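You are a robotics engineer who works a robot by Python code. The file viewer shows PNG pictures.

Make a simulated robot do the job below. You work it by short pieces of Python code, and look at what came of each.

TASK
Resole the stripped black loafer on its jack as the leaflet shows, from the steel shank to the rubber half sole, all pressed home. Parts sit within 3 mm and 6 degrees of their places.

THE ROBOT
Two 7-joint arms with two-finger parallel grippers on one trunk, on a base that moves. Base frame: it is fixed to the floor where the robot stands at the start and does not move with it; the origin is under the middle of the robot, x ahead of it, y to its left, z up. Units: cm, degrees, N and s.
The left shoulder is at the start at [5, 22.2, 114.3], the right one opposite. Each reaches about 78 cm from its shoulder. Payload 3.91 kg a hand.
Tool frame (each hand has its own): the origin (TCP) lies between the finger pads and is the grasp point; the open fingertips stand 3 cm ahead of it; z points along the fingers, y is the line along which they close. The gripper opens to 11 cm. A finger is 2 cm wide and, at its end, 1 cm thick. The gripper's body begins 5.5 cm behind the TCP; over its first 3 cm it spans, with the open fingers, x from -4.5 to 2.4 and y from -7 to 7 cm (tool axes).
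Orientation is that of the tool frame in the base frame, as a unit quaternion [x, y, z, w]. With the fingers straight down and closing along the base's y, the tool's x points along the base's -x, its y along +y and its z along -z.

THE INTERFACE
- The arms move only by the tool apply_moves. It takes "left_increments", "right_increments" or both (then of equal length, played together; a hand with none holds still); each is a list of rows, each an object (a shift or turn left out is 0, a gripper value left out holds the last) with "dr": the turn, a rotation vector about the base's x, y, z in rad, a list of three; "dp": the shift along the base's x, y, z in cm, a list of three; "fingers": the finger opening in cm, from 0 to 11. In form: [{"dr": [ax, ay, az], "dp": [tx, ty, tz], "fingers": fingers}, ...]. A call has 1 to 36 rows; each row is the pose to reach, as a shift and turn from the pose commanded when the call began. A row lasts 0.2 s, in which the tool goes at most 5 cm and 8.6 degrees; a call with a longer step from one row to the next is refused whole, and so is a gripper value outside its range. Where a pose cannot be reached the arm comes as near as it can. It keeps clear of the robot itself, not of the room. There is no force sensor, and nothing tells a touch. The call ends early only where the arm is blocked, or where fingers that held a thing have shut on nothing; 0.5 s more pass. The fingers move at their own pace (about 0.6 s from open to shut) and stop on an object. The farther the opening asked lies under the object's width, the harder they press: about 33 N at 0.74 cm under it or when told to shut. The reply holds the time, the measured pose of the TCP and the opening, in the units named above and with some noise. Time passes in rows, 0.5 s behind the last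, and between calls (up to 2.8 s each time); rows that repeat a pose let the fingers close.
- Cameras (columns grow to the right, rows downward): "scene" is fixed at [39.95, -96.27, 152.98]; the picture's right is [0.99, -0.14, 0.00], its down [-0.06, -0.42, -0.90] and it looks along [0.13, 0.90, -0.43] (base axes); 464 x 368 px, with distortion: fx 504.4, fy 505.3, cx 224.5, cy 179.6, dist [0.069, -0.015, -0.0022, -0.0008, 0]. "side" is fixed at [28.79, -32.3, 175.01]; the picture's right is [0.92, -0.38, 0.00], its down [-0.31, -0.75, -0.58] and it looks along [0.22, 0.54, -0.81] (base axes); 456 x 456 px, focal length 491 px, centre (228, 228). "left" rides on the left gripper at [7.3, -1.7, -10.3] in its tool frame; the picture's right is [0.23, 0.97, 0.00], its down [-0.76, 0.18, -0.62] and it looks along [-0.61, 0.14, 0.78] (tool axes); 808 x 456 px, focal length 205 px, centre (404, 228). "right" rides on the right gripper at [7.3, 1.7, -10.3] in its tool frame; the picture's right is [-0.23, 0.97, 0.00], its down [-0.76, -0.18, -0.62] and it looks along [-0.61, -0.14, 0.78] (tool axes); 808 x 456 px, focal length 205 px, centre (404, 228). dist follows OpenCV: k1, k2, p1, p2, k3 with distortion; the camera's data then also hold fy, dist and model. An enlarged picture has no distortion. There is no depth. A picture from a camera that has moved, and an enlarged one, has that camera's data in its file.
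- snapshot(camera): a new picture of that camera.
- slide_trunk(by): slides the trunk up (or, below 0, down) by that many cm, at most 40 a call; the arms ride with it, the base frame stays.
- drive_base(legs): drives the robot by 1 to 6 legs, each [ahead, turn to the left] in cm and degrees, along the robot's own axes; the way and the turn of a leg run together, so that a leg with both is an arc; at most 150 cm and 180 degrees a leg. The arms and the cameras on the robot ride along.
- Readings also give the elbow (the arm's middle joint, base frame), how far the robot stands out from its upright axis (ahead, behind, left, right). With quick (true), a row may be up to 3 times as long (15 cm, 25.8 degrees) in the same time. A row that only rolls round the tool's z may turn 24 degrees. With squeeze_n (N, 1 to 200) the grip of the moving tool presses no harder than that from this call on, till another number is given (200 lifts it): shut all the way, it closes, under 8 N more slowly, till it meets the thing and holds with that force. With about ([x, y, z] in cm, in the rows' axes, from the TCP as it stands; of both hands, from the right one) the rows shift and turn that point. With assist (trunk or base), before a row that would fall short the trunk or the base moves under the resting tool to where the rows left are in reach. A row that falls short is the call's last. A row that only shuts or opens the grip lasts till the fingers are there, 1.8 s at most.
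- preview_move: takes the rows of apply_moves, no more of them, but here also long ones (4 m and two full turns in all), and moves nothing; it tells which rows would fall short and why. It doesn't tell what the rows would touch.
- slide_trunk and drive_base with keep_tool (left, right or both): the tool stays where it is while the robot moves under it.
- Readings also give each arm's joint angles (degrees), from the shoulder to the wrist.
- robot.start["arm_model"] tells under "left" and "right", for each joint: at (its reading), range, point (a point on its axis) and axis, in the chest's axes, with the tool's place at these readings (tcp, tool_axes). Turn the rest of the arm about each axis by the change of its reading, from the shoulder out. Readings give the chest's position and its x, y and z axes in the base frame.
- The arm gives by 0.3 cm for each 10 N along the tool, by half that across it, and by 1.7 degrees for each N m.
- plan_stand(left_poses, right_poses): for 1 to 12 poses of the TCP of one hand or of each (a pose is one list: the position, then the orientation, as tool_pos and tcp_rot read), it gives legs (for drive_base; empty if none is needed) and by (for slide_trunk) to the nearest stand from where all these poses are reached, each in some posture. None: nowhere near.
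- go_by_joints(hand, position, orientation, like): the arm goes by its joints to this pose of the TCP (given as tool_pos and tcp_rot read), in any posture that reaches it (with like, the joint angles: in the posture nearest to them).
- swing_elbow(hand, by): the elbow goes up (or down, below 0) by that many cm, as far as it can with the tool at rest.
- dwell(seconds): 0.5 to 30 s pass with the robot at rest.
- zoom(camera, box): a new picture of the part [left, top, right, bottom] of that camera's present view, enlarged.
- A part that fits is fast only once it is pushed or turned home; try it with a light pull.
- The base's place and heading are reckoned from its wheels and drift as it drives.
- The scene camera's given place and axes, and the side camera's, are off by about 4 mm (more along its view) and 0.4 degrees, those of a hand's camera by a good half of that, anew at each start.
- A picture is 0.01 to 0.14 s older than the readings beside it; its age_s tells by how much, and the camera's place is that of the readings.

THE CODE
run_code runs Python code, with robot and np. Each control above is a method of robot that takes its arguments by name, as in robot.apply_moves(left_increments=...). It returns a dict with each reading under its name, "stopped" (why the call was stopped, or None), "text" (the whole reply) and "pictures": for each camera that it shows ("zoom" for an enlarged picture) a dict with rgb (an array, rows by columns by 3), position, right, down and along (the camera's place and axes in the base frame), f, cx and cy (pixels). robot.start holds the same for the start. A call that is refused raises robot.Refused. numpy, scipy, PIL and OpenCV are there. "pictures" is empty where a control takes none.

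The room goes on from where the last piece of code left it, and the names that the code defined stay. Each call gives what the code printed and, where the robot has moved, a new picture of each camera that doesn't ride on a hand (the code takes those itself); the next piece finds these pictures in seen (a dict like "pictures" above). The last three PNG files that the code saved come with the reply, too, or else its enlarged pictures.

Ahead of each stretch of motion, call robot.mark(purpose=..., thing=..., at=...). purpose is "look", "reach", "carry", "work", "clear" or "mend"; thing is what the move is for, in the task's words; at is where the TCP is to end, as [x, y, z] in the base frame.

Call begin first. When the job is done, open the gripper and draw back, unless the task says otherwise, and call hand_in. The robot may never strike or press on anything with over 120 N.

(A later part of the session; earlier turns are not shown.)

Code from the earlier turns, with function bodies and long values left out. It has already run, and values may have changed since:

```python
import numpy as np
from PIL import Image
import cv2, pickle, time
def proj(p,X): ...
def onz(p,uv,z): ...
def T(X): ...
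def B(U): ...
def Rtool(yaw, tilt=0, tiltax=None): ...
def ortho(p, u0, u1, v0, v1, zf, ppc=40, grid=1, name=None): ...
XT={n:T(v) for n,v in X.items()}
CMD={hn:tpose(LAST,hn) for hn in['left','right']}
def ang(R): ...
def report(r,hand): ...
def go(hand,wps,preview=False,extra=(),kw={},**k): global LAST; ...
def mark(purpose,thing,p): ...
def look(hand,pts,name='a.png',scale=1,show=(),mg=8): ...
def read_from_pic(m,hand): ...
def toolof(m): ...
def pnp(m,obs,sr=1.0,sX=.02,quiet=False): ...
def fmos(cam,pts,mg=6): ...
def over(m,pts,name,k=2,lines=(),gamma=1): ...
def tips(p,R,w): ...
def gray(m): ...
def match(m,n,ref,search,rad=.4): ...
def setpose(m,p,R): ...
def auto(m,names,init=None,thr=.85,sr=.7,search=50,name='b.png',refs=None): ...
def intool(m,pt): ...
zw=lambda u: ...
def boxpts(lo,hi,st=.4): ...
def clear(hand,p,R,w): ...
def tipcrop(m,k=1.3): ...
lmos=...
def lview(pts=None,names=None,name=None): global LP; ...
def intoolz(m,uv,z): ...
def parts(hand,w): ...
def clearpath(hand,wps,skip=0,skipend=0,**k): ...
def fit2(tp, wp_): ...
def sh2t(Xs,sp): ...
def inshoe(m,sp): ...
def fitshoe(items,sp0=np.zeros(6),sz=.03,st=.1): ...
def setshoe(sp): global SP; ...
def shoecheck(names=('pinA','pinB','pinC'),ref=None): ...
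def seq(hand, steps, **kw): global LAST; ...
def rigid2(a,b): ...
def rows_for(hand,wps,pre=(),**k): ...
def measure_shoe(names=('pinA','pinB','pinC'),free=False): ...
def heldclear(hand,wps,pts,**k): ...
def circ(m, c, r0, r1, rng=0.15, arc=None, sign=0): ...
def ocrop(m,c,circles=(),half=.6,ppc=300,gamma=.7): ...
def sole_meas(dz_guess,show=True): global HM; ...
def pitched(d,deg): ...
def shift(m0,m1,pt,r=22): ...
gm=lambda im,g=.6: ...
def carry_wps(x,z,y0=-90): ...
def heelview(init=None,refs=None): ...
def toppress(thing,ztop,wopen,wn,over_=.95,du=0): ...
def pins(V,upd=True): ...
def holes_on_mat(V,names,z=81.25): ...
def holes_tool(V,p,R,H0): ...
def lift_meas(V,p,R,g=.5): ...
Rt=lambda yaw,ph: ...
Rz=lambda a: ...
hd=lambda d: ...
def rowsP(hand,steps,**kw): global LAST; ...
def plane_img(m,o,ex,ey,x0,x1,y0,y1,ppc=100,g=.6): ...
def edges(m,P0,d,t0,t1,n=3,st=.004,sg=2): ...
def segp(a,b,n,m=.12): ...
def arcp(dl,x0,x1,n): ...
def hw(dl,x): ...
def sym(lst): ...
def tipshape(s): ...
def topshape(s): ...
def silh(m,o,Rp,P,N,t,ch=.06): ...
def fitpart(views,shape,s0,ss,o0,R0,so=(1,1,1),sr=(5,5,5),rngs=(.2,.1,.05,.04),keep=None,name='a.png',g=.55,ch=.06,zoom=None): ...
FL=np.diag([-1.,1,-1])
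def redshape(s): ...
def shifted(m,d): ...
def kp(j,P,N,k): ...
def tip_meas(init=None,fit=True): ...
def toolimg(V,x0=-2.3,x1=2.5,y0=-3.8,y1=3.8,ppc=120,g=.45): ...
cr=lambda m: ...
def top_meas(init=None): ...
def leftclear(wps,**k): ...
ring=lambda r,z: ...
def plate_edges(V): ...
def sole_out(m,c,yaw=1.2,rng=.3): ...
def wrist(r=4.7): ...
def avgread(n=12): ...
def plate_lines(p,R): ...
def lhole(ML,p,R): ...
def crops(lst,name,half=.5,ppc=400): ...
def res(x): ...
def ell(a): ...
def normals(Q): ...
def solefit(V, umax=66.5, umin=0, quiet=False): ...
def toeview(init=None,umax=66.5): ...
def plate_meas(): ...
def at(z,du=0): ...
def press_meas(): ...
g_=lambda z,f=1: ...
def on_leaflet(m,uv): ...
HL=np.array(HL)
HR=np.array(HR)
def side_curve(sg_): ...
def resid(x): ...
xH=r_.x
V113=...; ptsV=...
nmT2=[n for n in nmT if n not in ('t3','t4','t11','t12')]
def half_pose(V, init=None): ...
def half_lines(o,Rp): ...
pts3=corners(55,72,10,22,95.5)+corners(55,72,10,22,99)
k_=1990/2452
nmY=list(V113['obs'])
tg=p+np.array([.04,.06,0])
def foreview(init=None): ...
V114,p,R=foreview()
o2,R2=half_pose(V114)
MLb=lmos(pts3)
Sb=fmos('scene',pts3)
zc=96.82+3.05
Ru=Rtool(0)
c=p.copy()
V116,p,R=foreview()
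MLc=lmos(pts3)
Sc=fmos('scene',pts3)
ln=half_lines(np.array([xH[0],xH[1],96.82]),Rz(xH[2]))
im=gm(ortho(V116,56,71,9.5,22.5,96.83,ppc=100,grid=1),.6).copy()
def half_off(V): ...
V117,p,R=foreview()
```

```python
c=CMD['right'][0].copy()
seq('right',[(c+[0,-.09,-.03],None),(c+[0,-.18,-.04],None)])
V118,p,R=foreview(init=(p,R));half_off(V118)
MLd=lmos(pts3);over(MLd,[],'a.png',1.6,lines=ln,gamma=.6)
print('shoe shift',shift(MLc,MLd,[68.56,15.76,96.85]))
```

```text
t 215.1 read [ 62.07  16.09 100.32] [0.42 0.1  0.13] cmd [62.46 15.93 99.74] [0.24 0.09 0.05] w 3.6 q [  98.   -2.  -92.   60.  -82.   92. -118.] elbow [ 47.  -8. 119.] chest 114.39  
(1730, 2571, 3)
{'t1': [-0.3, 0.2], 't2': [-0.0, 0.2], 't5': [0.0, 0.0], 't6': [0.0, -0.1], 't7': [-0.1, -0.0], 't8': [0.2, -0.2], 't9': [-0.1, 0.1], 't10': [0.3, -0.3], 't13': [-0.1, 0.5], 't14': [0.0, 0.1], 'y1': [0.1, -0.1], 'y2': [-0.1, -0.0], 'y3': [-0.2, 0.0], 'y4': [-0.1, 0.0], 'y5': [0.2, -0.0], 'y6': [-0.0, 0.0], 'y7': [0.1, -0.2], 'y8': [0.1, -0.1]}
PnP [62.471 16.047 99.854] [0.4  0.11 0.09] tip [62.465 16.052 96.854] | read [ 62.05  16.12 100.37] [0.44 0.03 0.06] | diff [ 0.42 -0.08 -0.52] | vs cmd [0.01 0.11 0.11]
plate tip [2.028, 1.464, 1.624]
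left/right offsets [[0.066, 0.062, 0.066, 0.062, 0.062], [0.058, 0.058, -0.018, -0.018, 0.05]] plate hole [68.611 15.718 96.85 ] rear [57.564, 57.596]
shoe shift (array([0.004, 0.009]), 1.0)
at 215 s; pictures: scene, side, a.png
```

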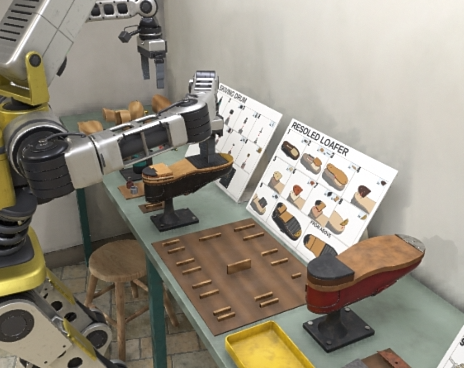

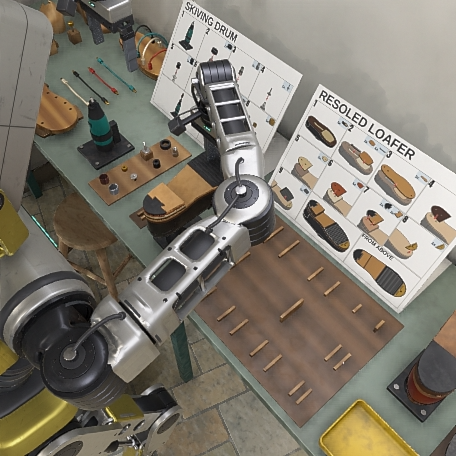

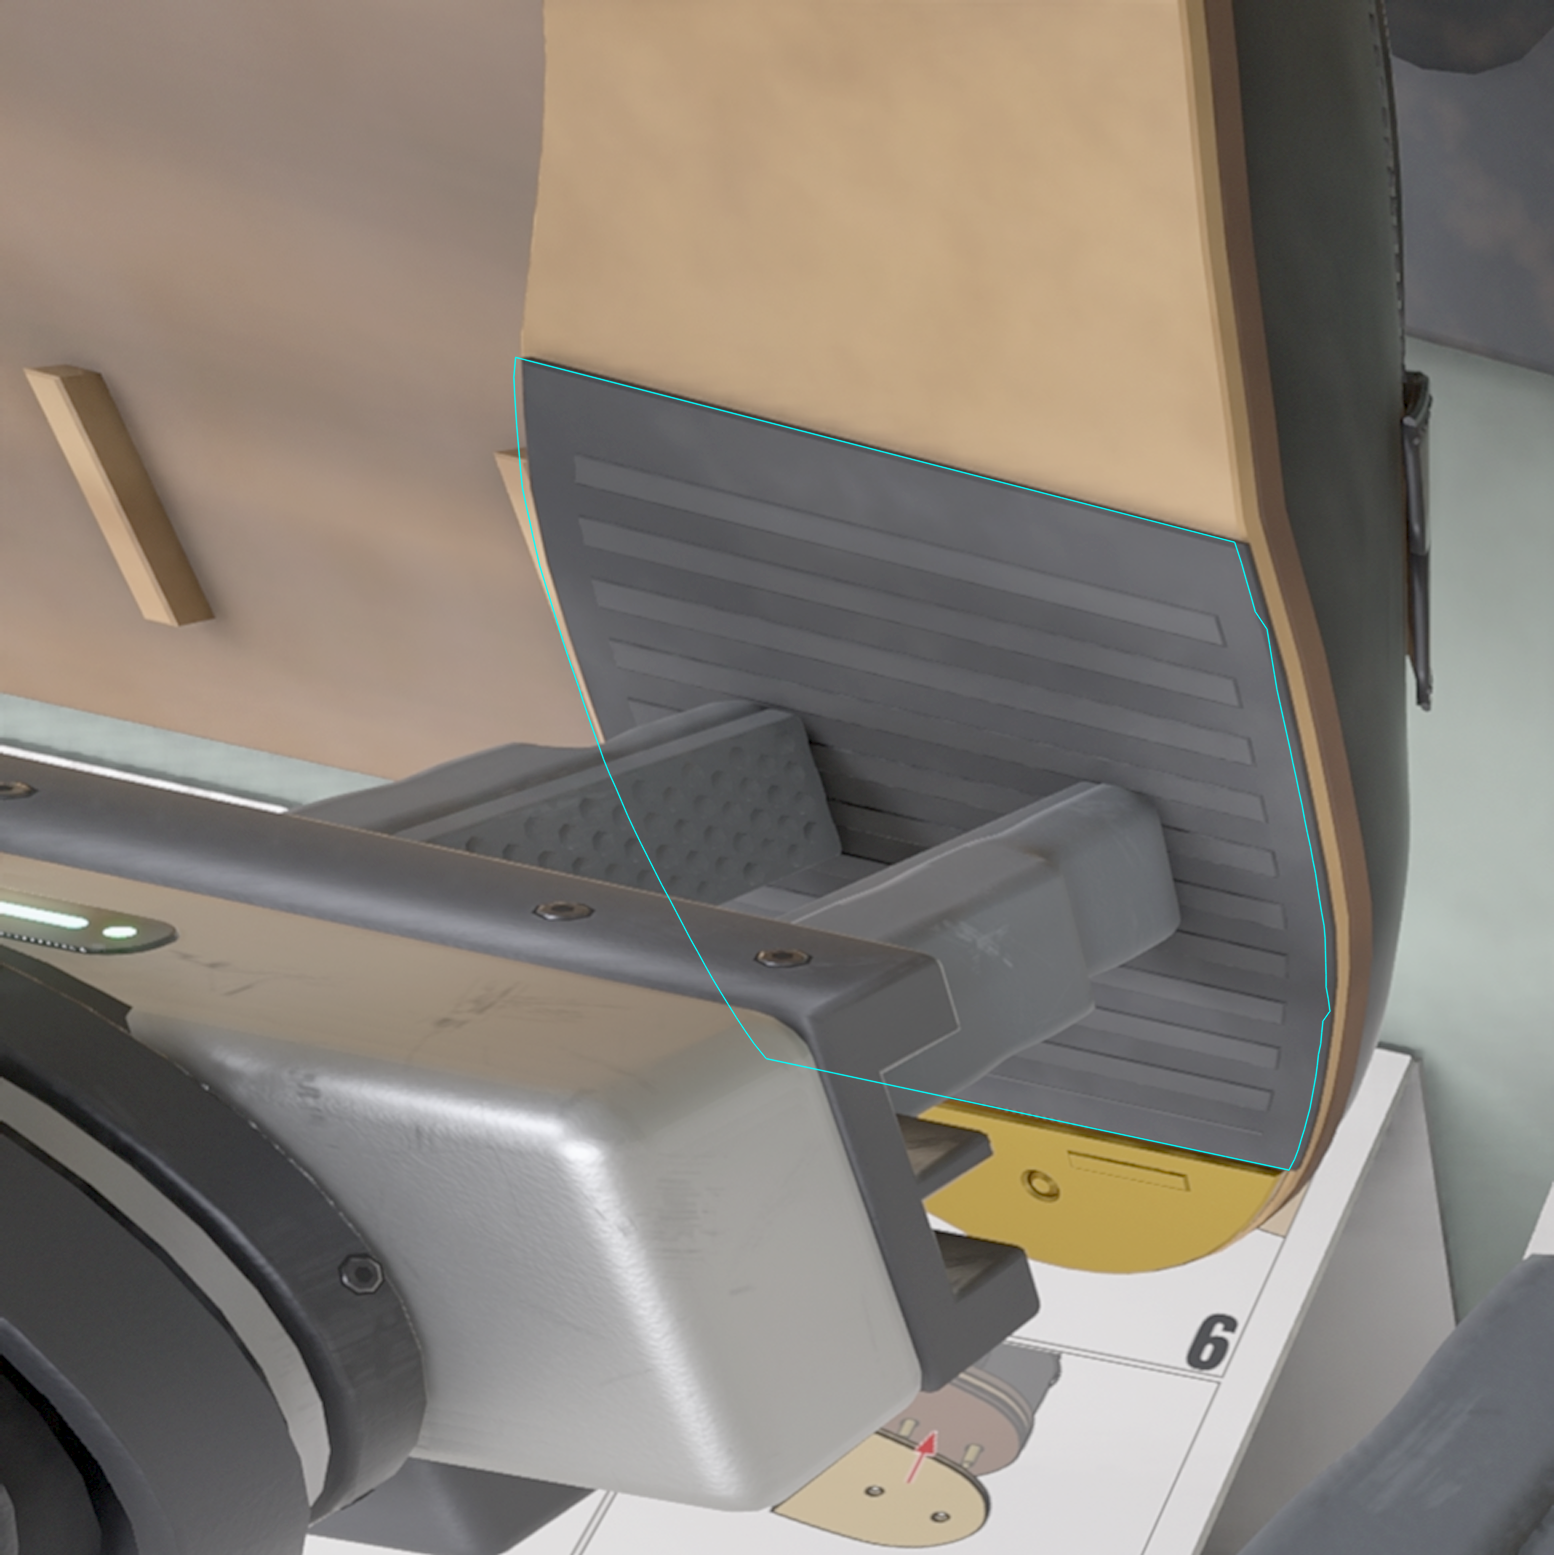

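```python
q=np.array([62.46,16.0,0]);zc=99.85
seq('right',[(at(zc-.4),None),(at(zc-.75),None),(at(zc-1.1),None)])
V119,p,R=foreview(init=(p,R));half_off(V119);print('force',(p[2]-CMD['right'][0][2])/.03)
MLe=lmos(pts3);over(MLe,[],'a.png',1.6,gamma=.6)
Se=fmos('scene',pts3);over(Se,[],'b.png',3.5,gamma=.6)
print('shoe shift',shift(MLc,MLe,[68.56,15.76,96.85]))
```

```text
t 215.8 read [ 62.06  16.07 100.29] [ 0.3  -0.38  0.17] cmd [62.46 16.   98.75] [0.24 0.09 0.05] w 3.6 q [  98.   -2.  -92.   60.  -82.   91. -118.] elbow [ 47.  -9. 118.] chest 114.43  
(1728, 2597, 3)
{'t1': [-0.2, 0.0], 't2': [0.1, 0.1], 't5': [0.1, 0.0], 't6': [-0.0, -0.0], 't7': [-0.1, -0.0], 't8': [0.2, -0.2], 't9': [-0.2, 0.1], 't10': [0.4, -0.3], 't13': [-0.3, 0.5], 't14': [0.1, -0.0], 'y1': [-0.2, 0.0], 'y2': [-0.2, 0.0], 'y3': [-0.2, -0.0], 'y4': [-0.1, -0.0], 'y5': [0.2, 0.0], 'y6': [0.2, -0.0], 'y7': [0.1, -0.2], 'y8': [0.1, -0.1]}
PnP [62.443 15.986 99.83 ] [ 0.39 -0.14  0.17] tip [62.451 15.995 96.83 ] | read [ 62.14  16.09 100.32] [ 0.45 -0.3   0.19] | diff [ 0.3  -0.1  -0.49] | vs cmd [-0.02 -0.01  1.08]
plate tip [1.452, 2.028, 1.82]
left/right offsets [[0.05, 0.046, 0.05, 0.046, 0.042], [0.042, 0.042, -0.038, -0.034, 0.034]] plate hole [68.614 15.721 96.85 ] rear [57.556, 57.588]
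force 35.98337440821856
shoe shift (array([0.131, 0.066]), 1.0)
at 216 s; pictures: scene, side, a.png, b.png
```

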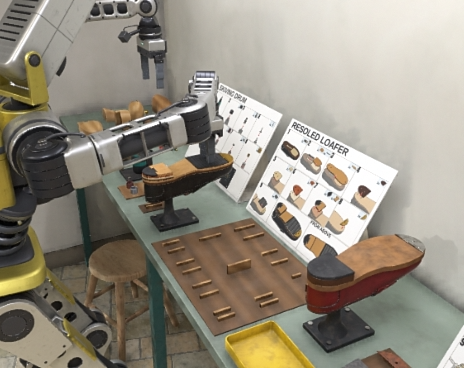

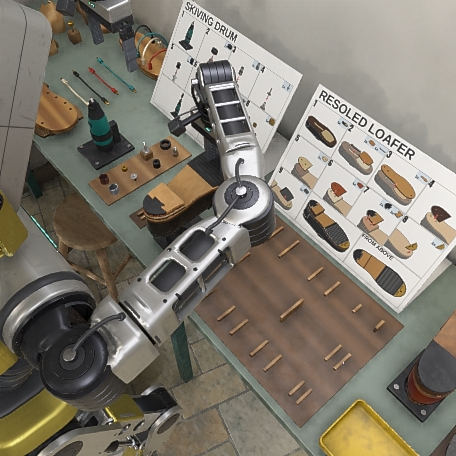

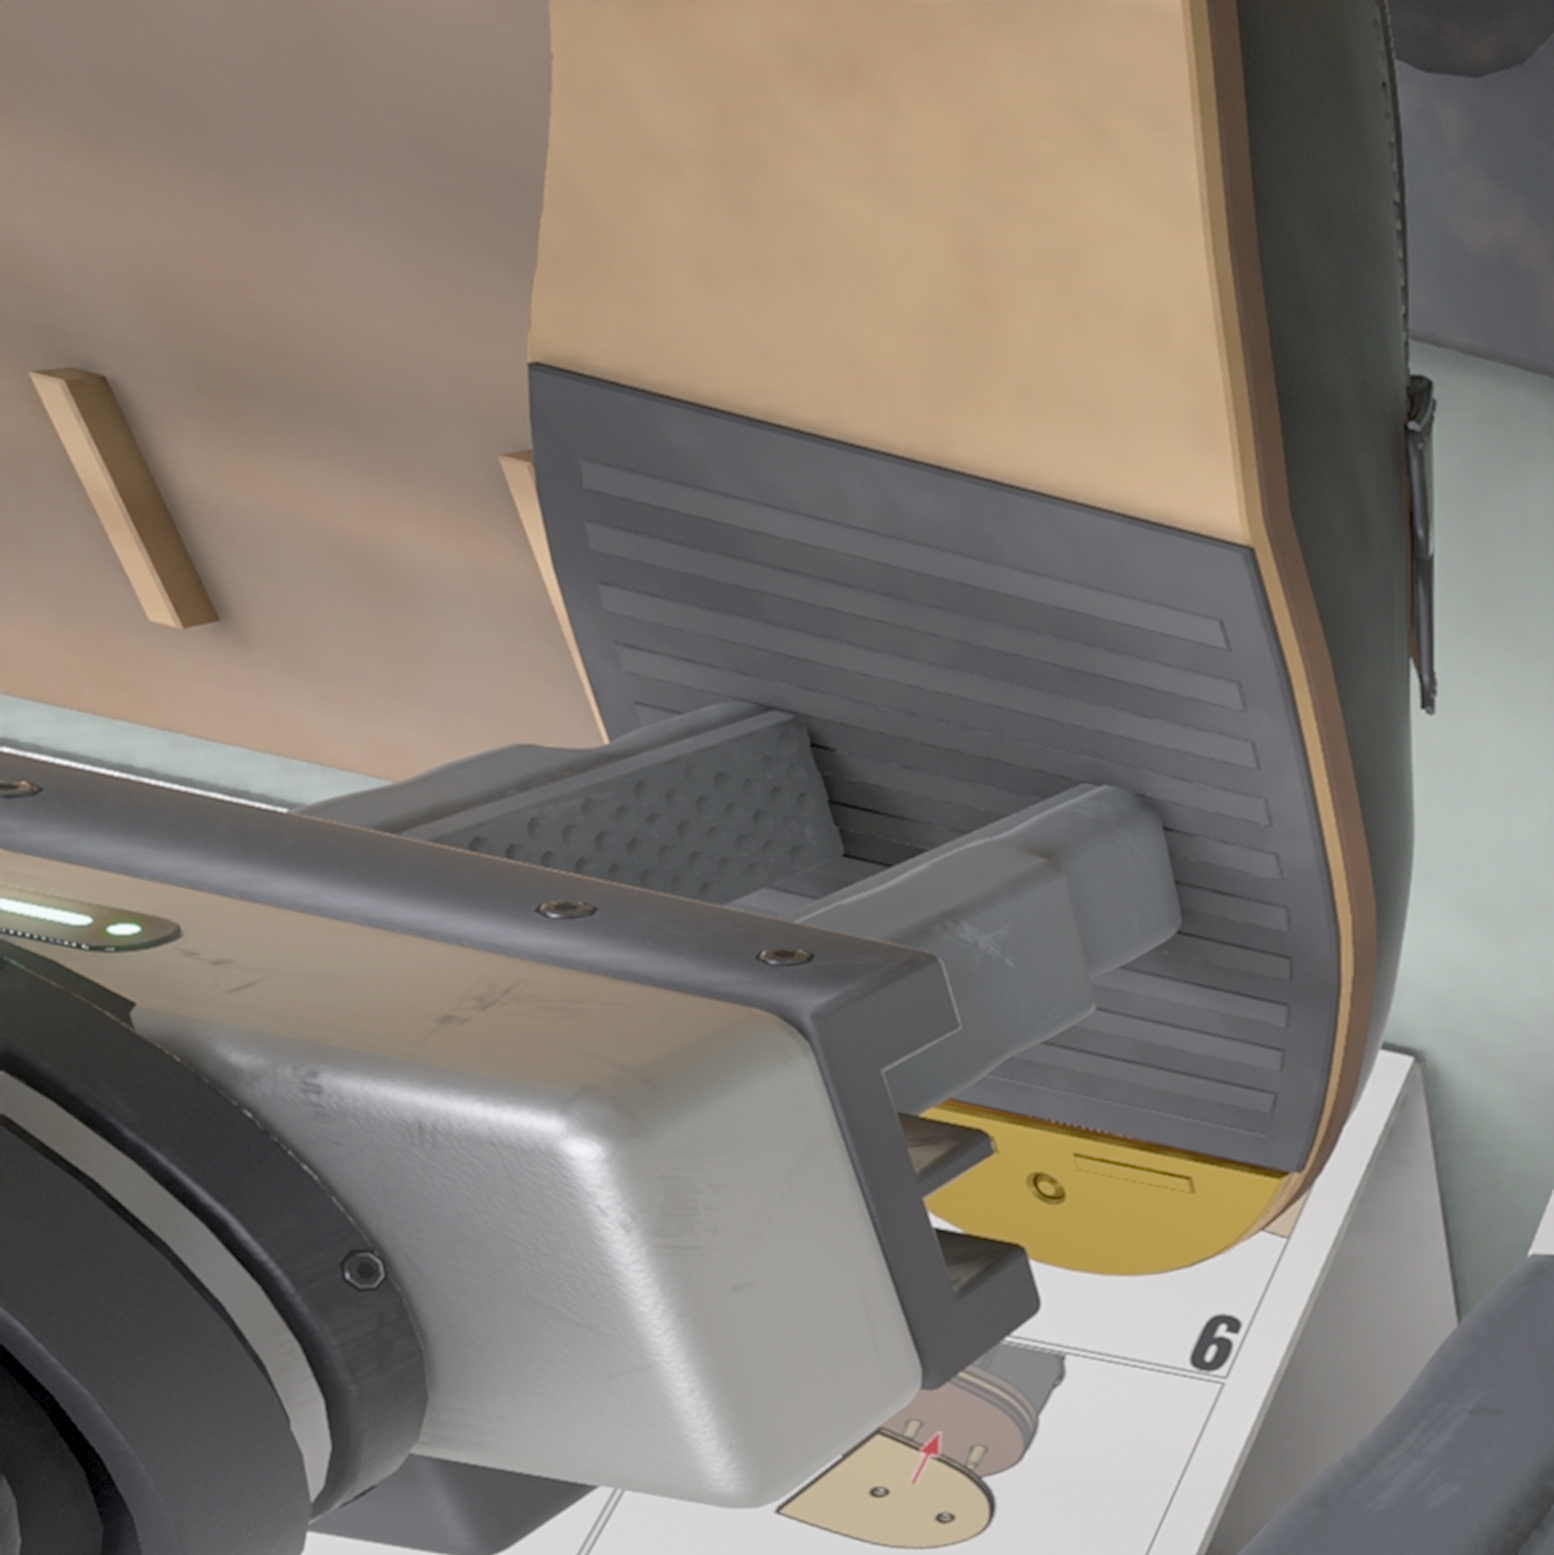

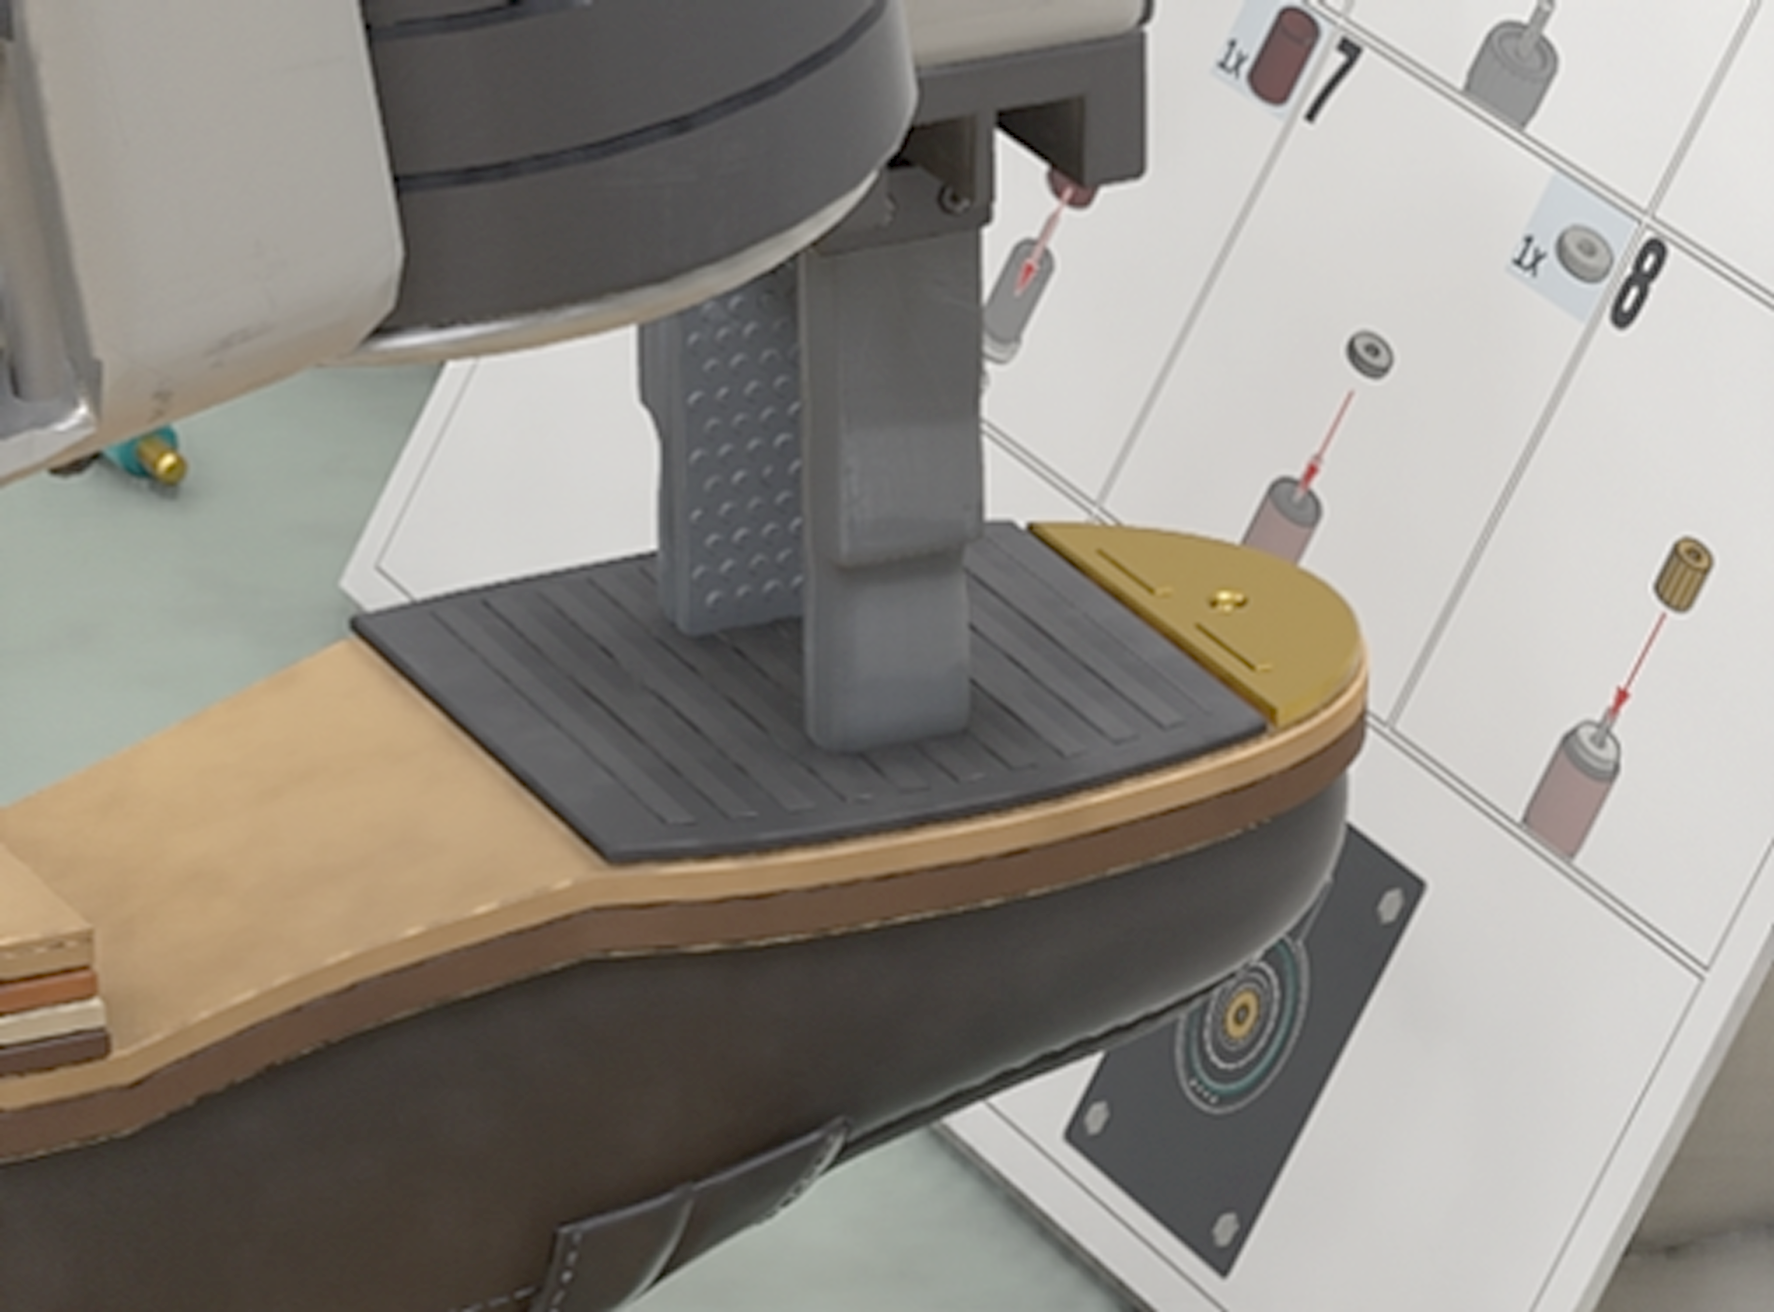

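```python
g_=lambda z,f=1:np.array([62.46+.2*f,16.0+.1*f,z])
mark('work','rubber half sole',g_(99.85))
seq('right',[(at(zc-.55),None),(at(zc+.05),None),(g_(zc+.4,.3),None),(g_(zc+.45,.7),10.6),(g_(zc+.1),None),(g_(99.66),None)])
V120,p,R=foreview();half_off(V120)
MLf=lmos(pts3);Sf=fmos('scene',pts3);over(Sf,[],'b.png',3.5,gamma=.6)
im=gm(ortho(V120,56,71,9.5,22.5,96.80,ppc=100,grid=1),.6).copy()
for q_ in ln[0]: cv2.circle(im,(int((22.5-q_[1])*100),int((71-q_[0])*100)),2,(255,0,0),-1)
Image.fromarray(im).save('c.png')
```

```text
t 217.9 read [ 62.34  16.29 100.12] [ 0.19  0.24 -0.08] cmd [62.66 16.1  99.66] [0.24 0.09 0.05] w 10.6 q [  98.   -2.  -92.   59.  -82.   92. -118.] elbow [ 47.  -8. 118.] chest 114.3  
(1733, 2587, 3)
{'t1': [-0.2, 0.2], 't2': [-0.0, -0.0], 't5': [0.1, -0.0], 't6': [0.3, -0.3], 't7': [0.1, -0.1], 't8': [0.1, -0.1], 't9': [-0.0, 0.1], 't10': [0.5, -0.4], 't13': [-0.5, 0.8], 't14': [0.0, 0.0], 'y1': [-0.2, 0.0], 'y2': [-0.1, 0.0], 'y3': [-0.1, 0.1], 'y4': [-0.1, -0.0], 'y5': [0.2, -0.0], 'y6': [-0.1, 0.1], 'y7': [-0.0, -0.3], 'y8': [0.0, 0.0]}
PnP [62.669 16.13  99.753] [ 0.17  0.2  -0.03] tip [62.659 16.128 96.753] | read [ 62.22  16.33 100.17] [ 0.27  0.15 -0.15] | diff [ 0.45 -0.2  -0.41] | vs cmd [0.01 0.03 0.09]
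plate tip [1.528, 2.008, 1.9]
left/right offsets [[0.054, 0.046, 0.05, 0.046, 0.042], [0.038, 0.038, -0.03, -0.098, -0.01]] plate hole [68.641 15.718 96.85 ] rear [57.56, 57.588]
at 218 s; pictures: scene, side, b.png, c.png
```

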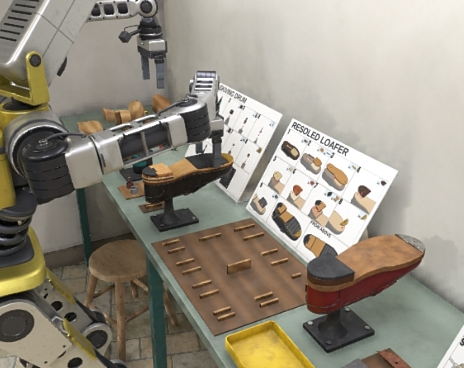

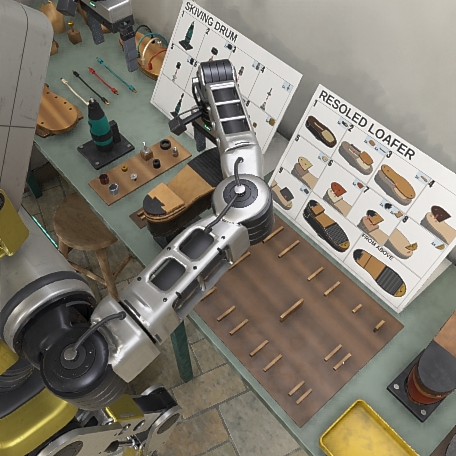

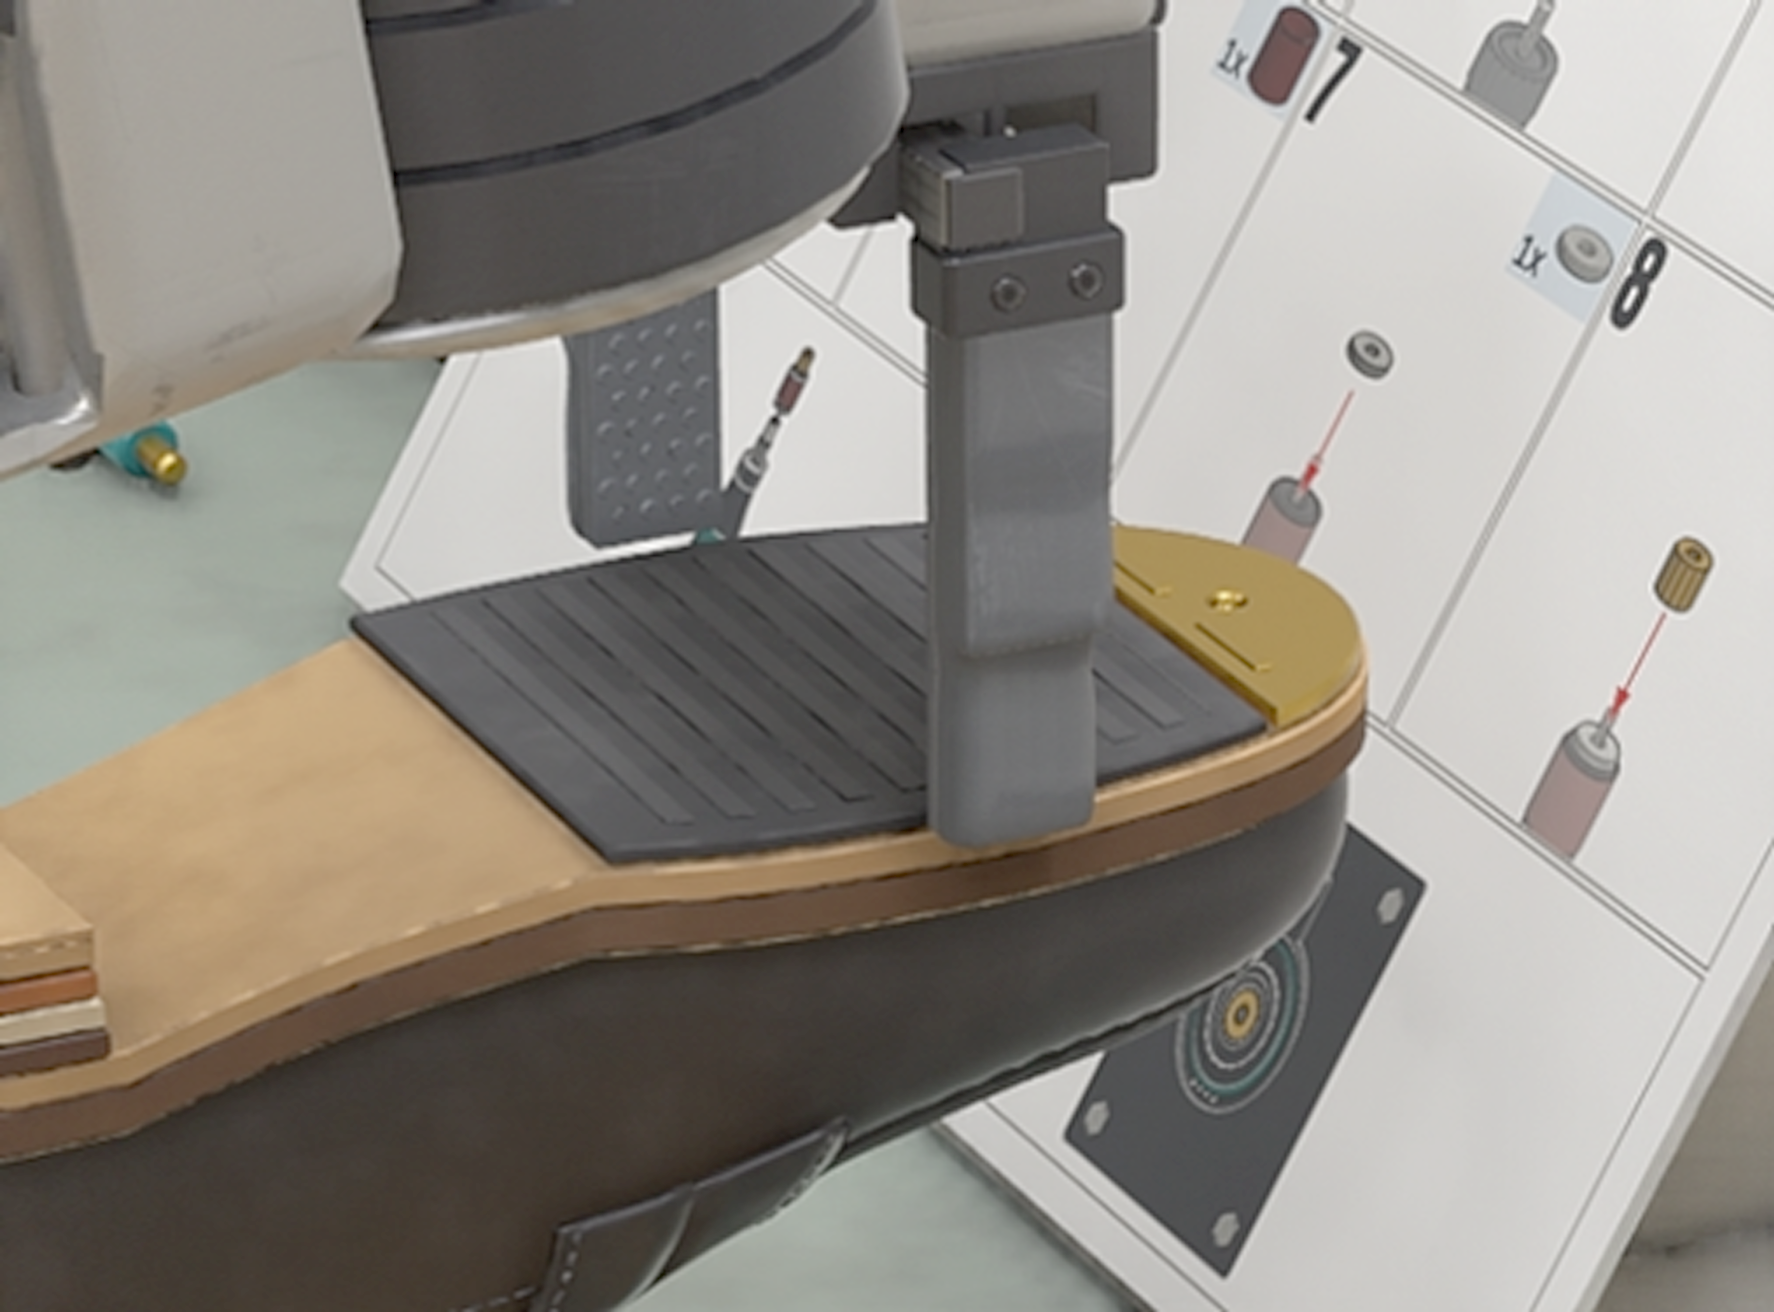

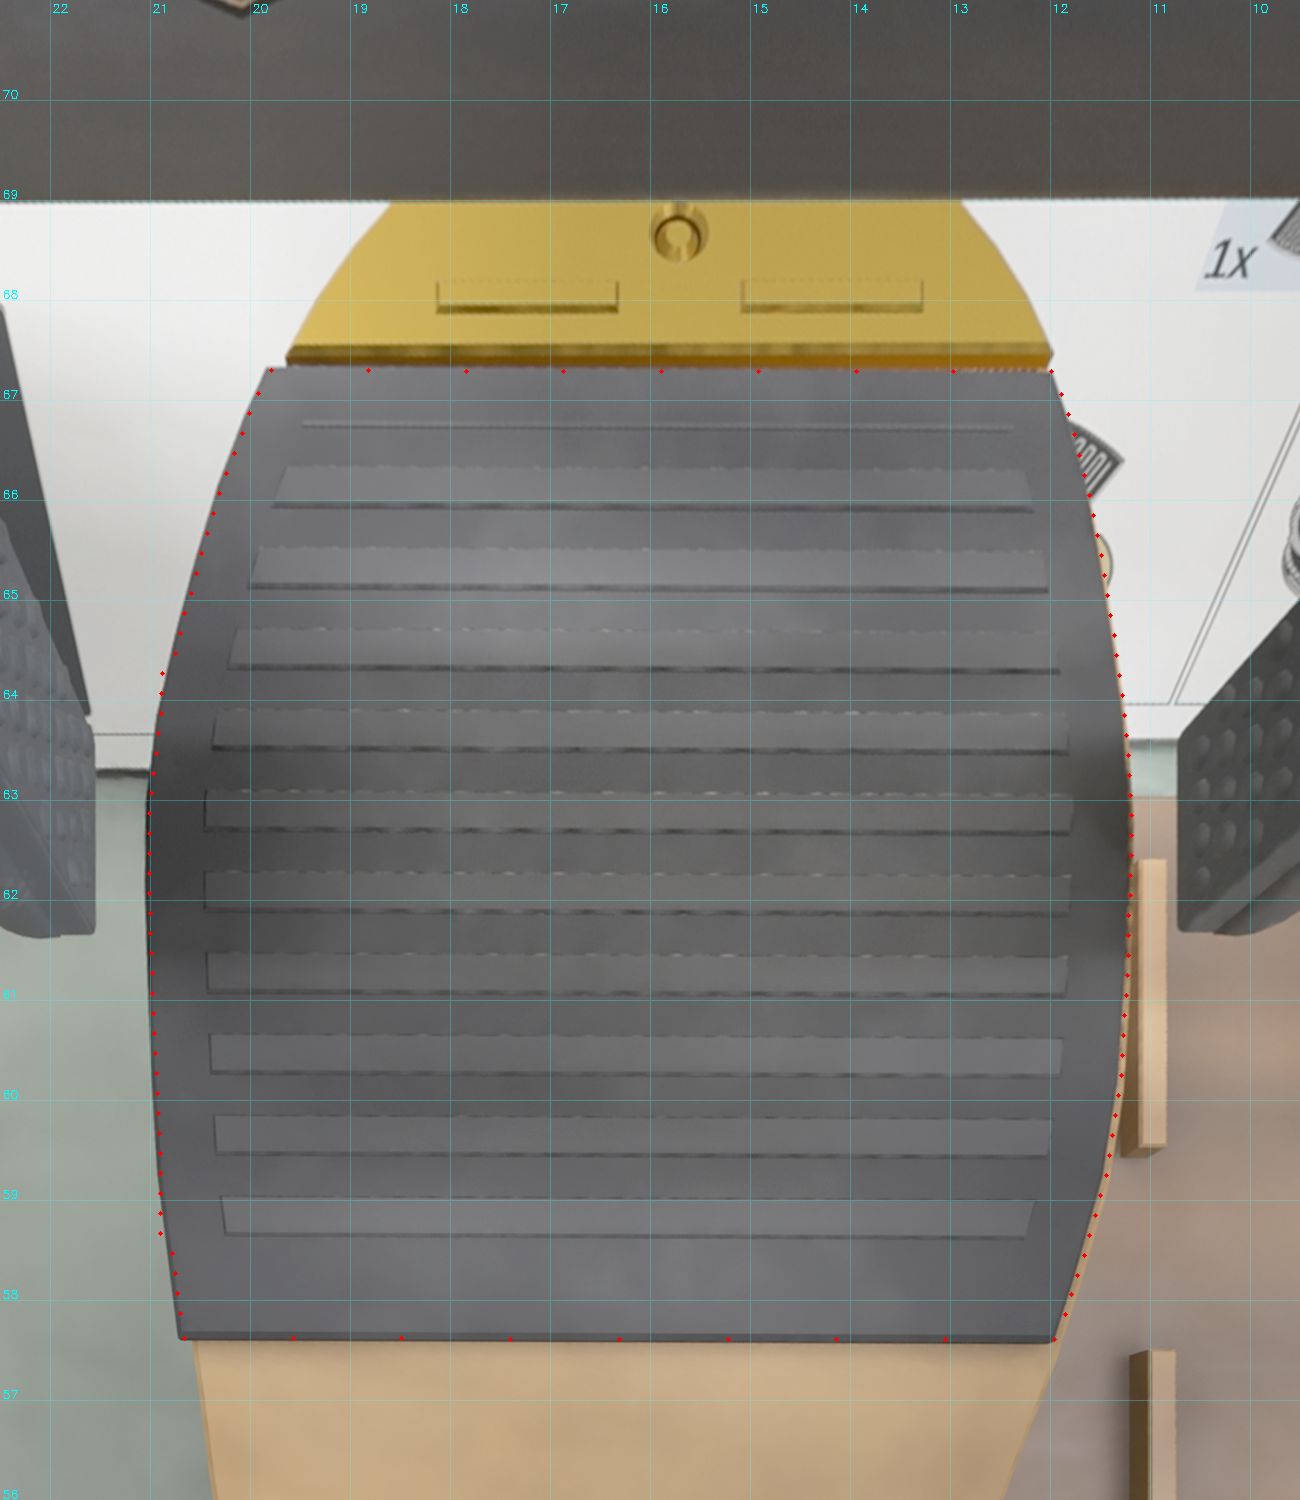

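```python
CMD['right']=(p,R)
c=p+np.array([0,-.04,-.13])
try: seq('right',[(c,10.2),(c,9.2),(c+[0,0,.1],None),(c+[0,0,.22],None)],squeeze_n=1)
except RuntimeError: CMD['right']=(c+[0,0,.15],R)
V121,p,R=foreview();half_off(V121)
MLg=lmos(pts3);Sg=fmos('scene',pts3);over(Sg,[],'b.png',3.5,gamma=.6);over(MLg,[],'a.png',1.6,gamma=.6)
print('scene: half sole corner',shift(Sf,Sg,[57.6,11.97,96.8],9),'plate hole',shift(Sf,Sg,[68.56,15.9,96.85],9),'kink',shift(Sf,Sg,[57.3,11.8,95.7],10))
```

```text
t 219.5 read [ 62.17  16.03 100.1 ] [ 0.19  0.24 -0.08] cmd [62.67 16.09 99.84] [ 0.17  0.2  -0.03] w 9.75 q [  98.   -2.  -92.   59.  -82.   92. -118.] elbow [ 47.  -9. 118.] chest 114.31  
(1737, 2586, 3)
{'t1': [-0.2, 0.0], 't2': [0.0, 0.1], 't5': [0.1, 0.0], 't6': [0.3, -0.1], 't7': [-0.2, -0.0], 't8': [0.3, -0.3], 't9': [-0.1, 0.2], 't10': [0.4, -0.3], 't13': [-0.5, 0.7], 't14': [0.1, 0.0], 'y1': [-0.1, -0.1], 'y2': [-0.2, -0.0], 'y3': [-0.1, 0.0], 'y4': [-0.2, -0.1], 'y5': [0.2, 0.0], 'y6': [-0.0, 0.1], 'y7': [0.1, -0.2], 'y8': [0.1, -0.0]}
PnP [62.656 15.948 99.766] [ 0.15  0.17 -0.  ] tip [62.647 15.948 96.766] | read [ 62.32  16.16 100.24] [ 0.18  0.1  -0.09] | diff [ 0.33 -0.21 -0.47] | vs cmd [-0.01 -0.14 -0.08]
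plate tip [1.752, 1.564, 1.512]
left/right offsets [[-0.082, -0.082, -0.078, -0.082, -0.074], [-0.21, -0.222, -0.218, -0.214, -0.19]] plate hole [68.647 15.724 96.85 ] rear [57.56, 57.576]
scene: half sole corner (array([0.091, 0.029]), 0.95) plate hole (array([0., 0.]), 1.0) kink (array([0.006, 0.006]), 0.99)
at 219 s; pictures: scene, side, b.png, a.png
```

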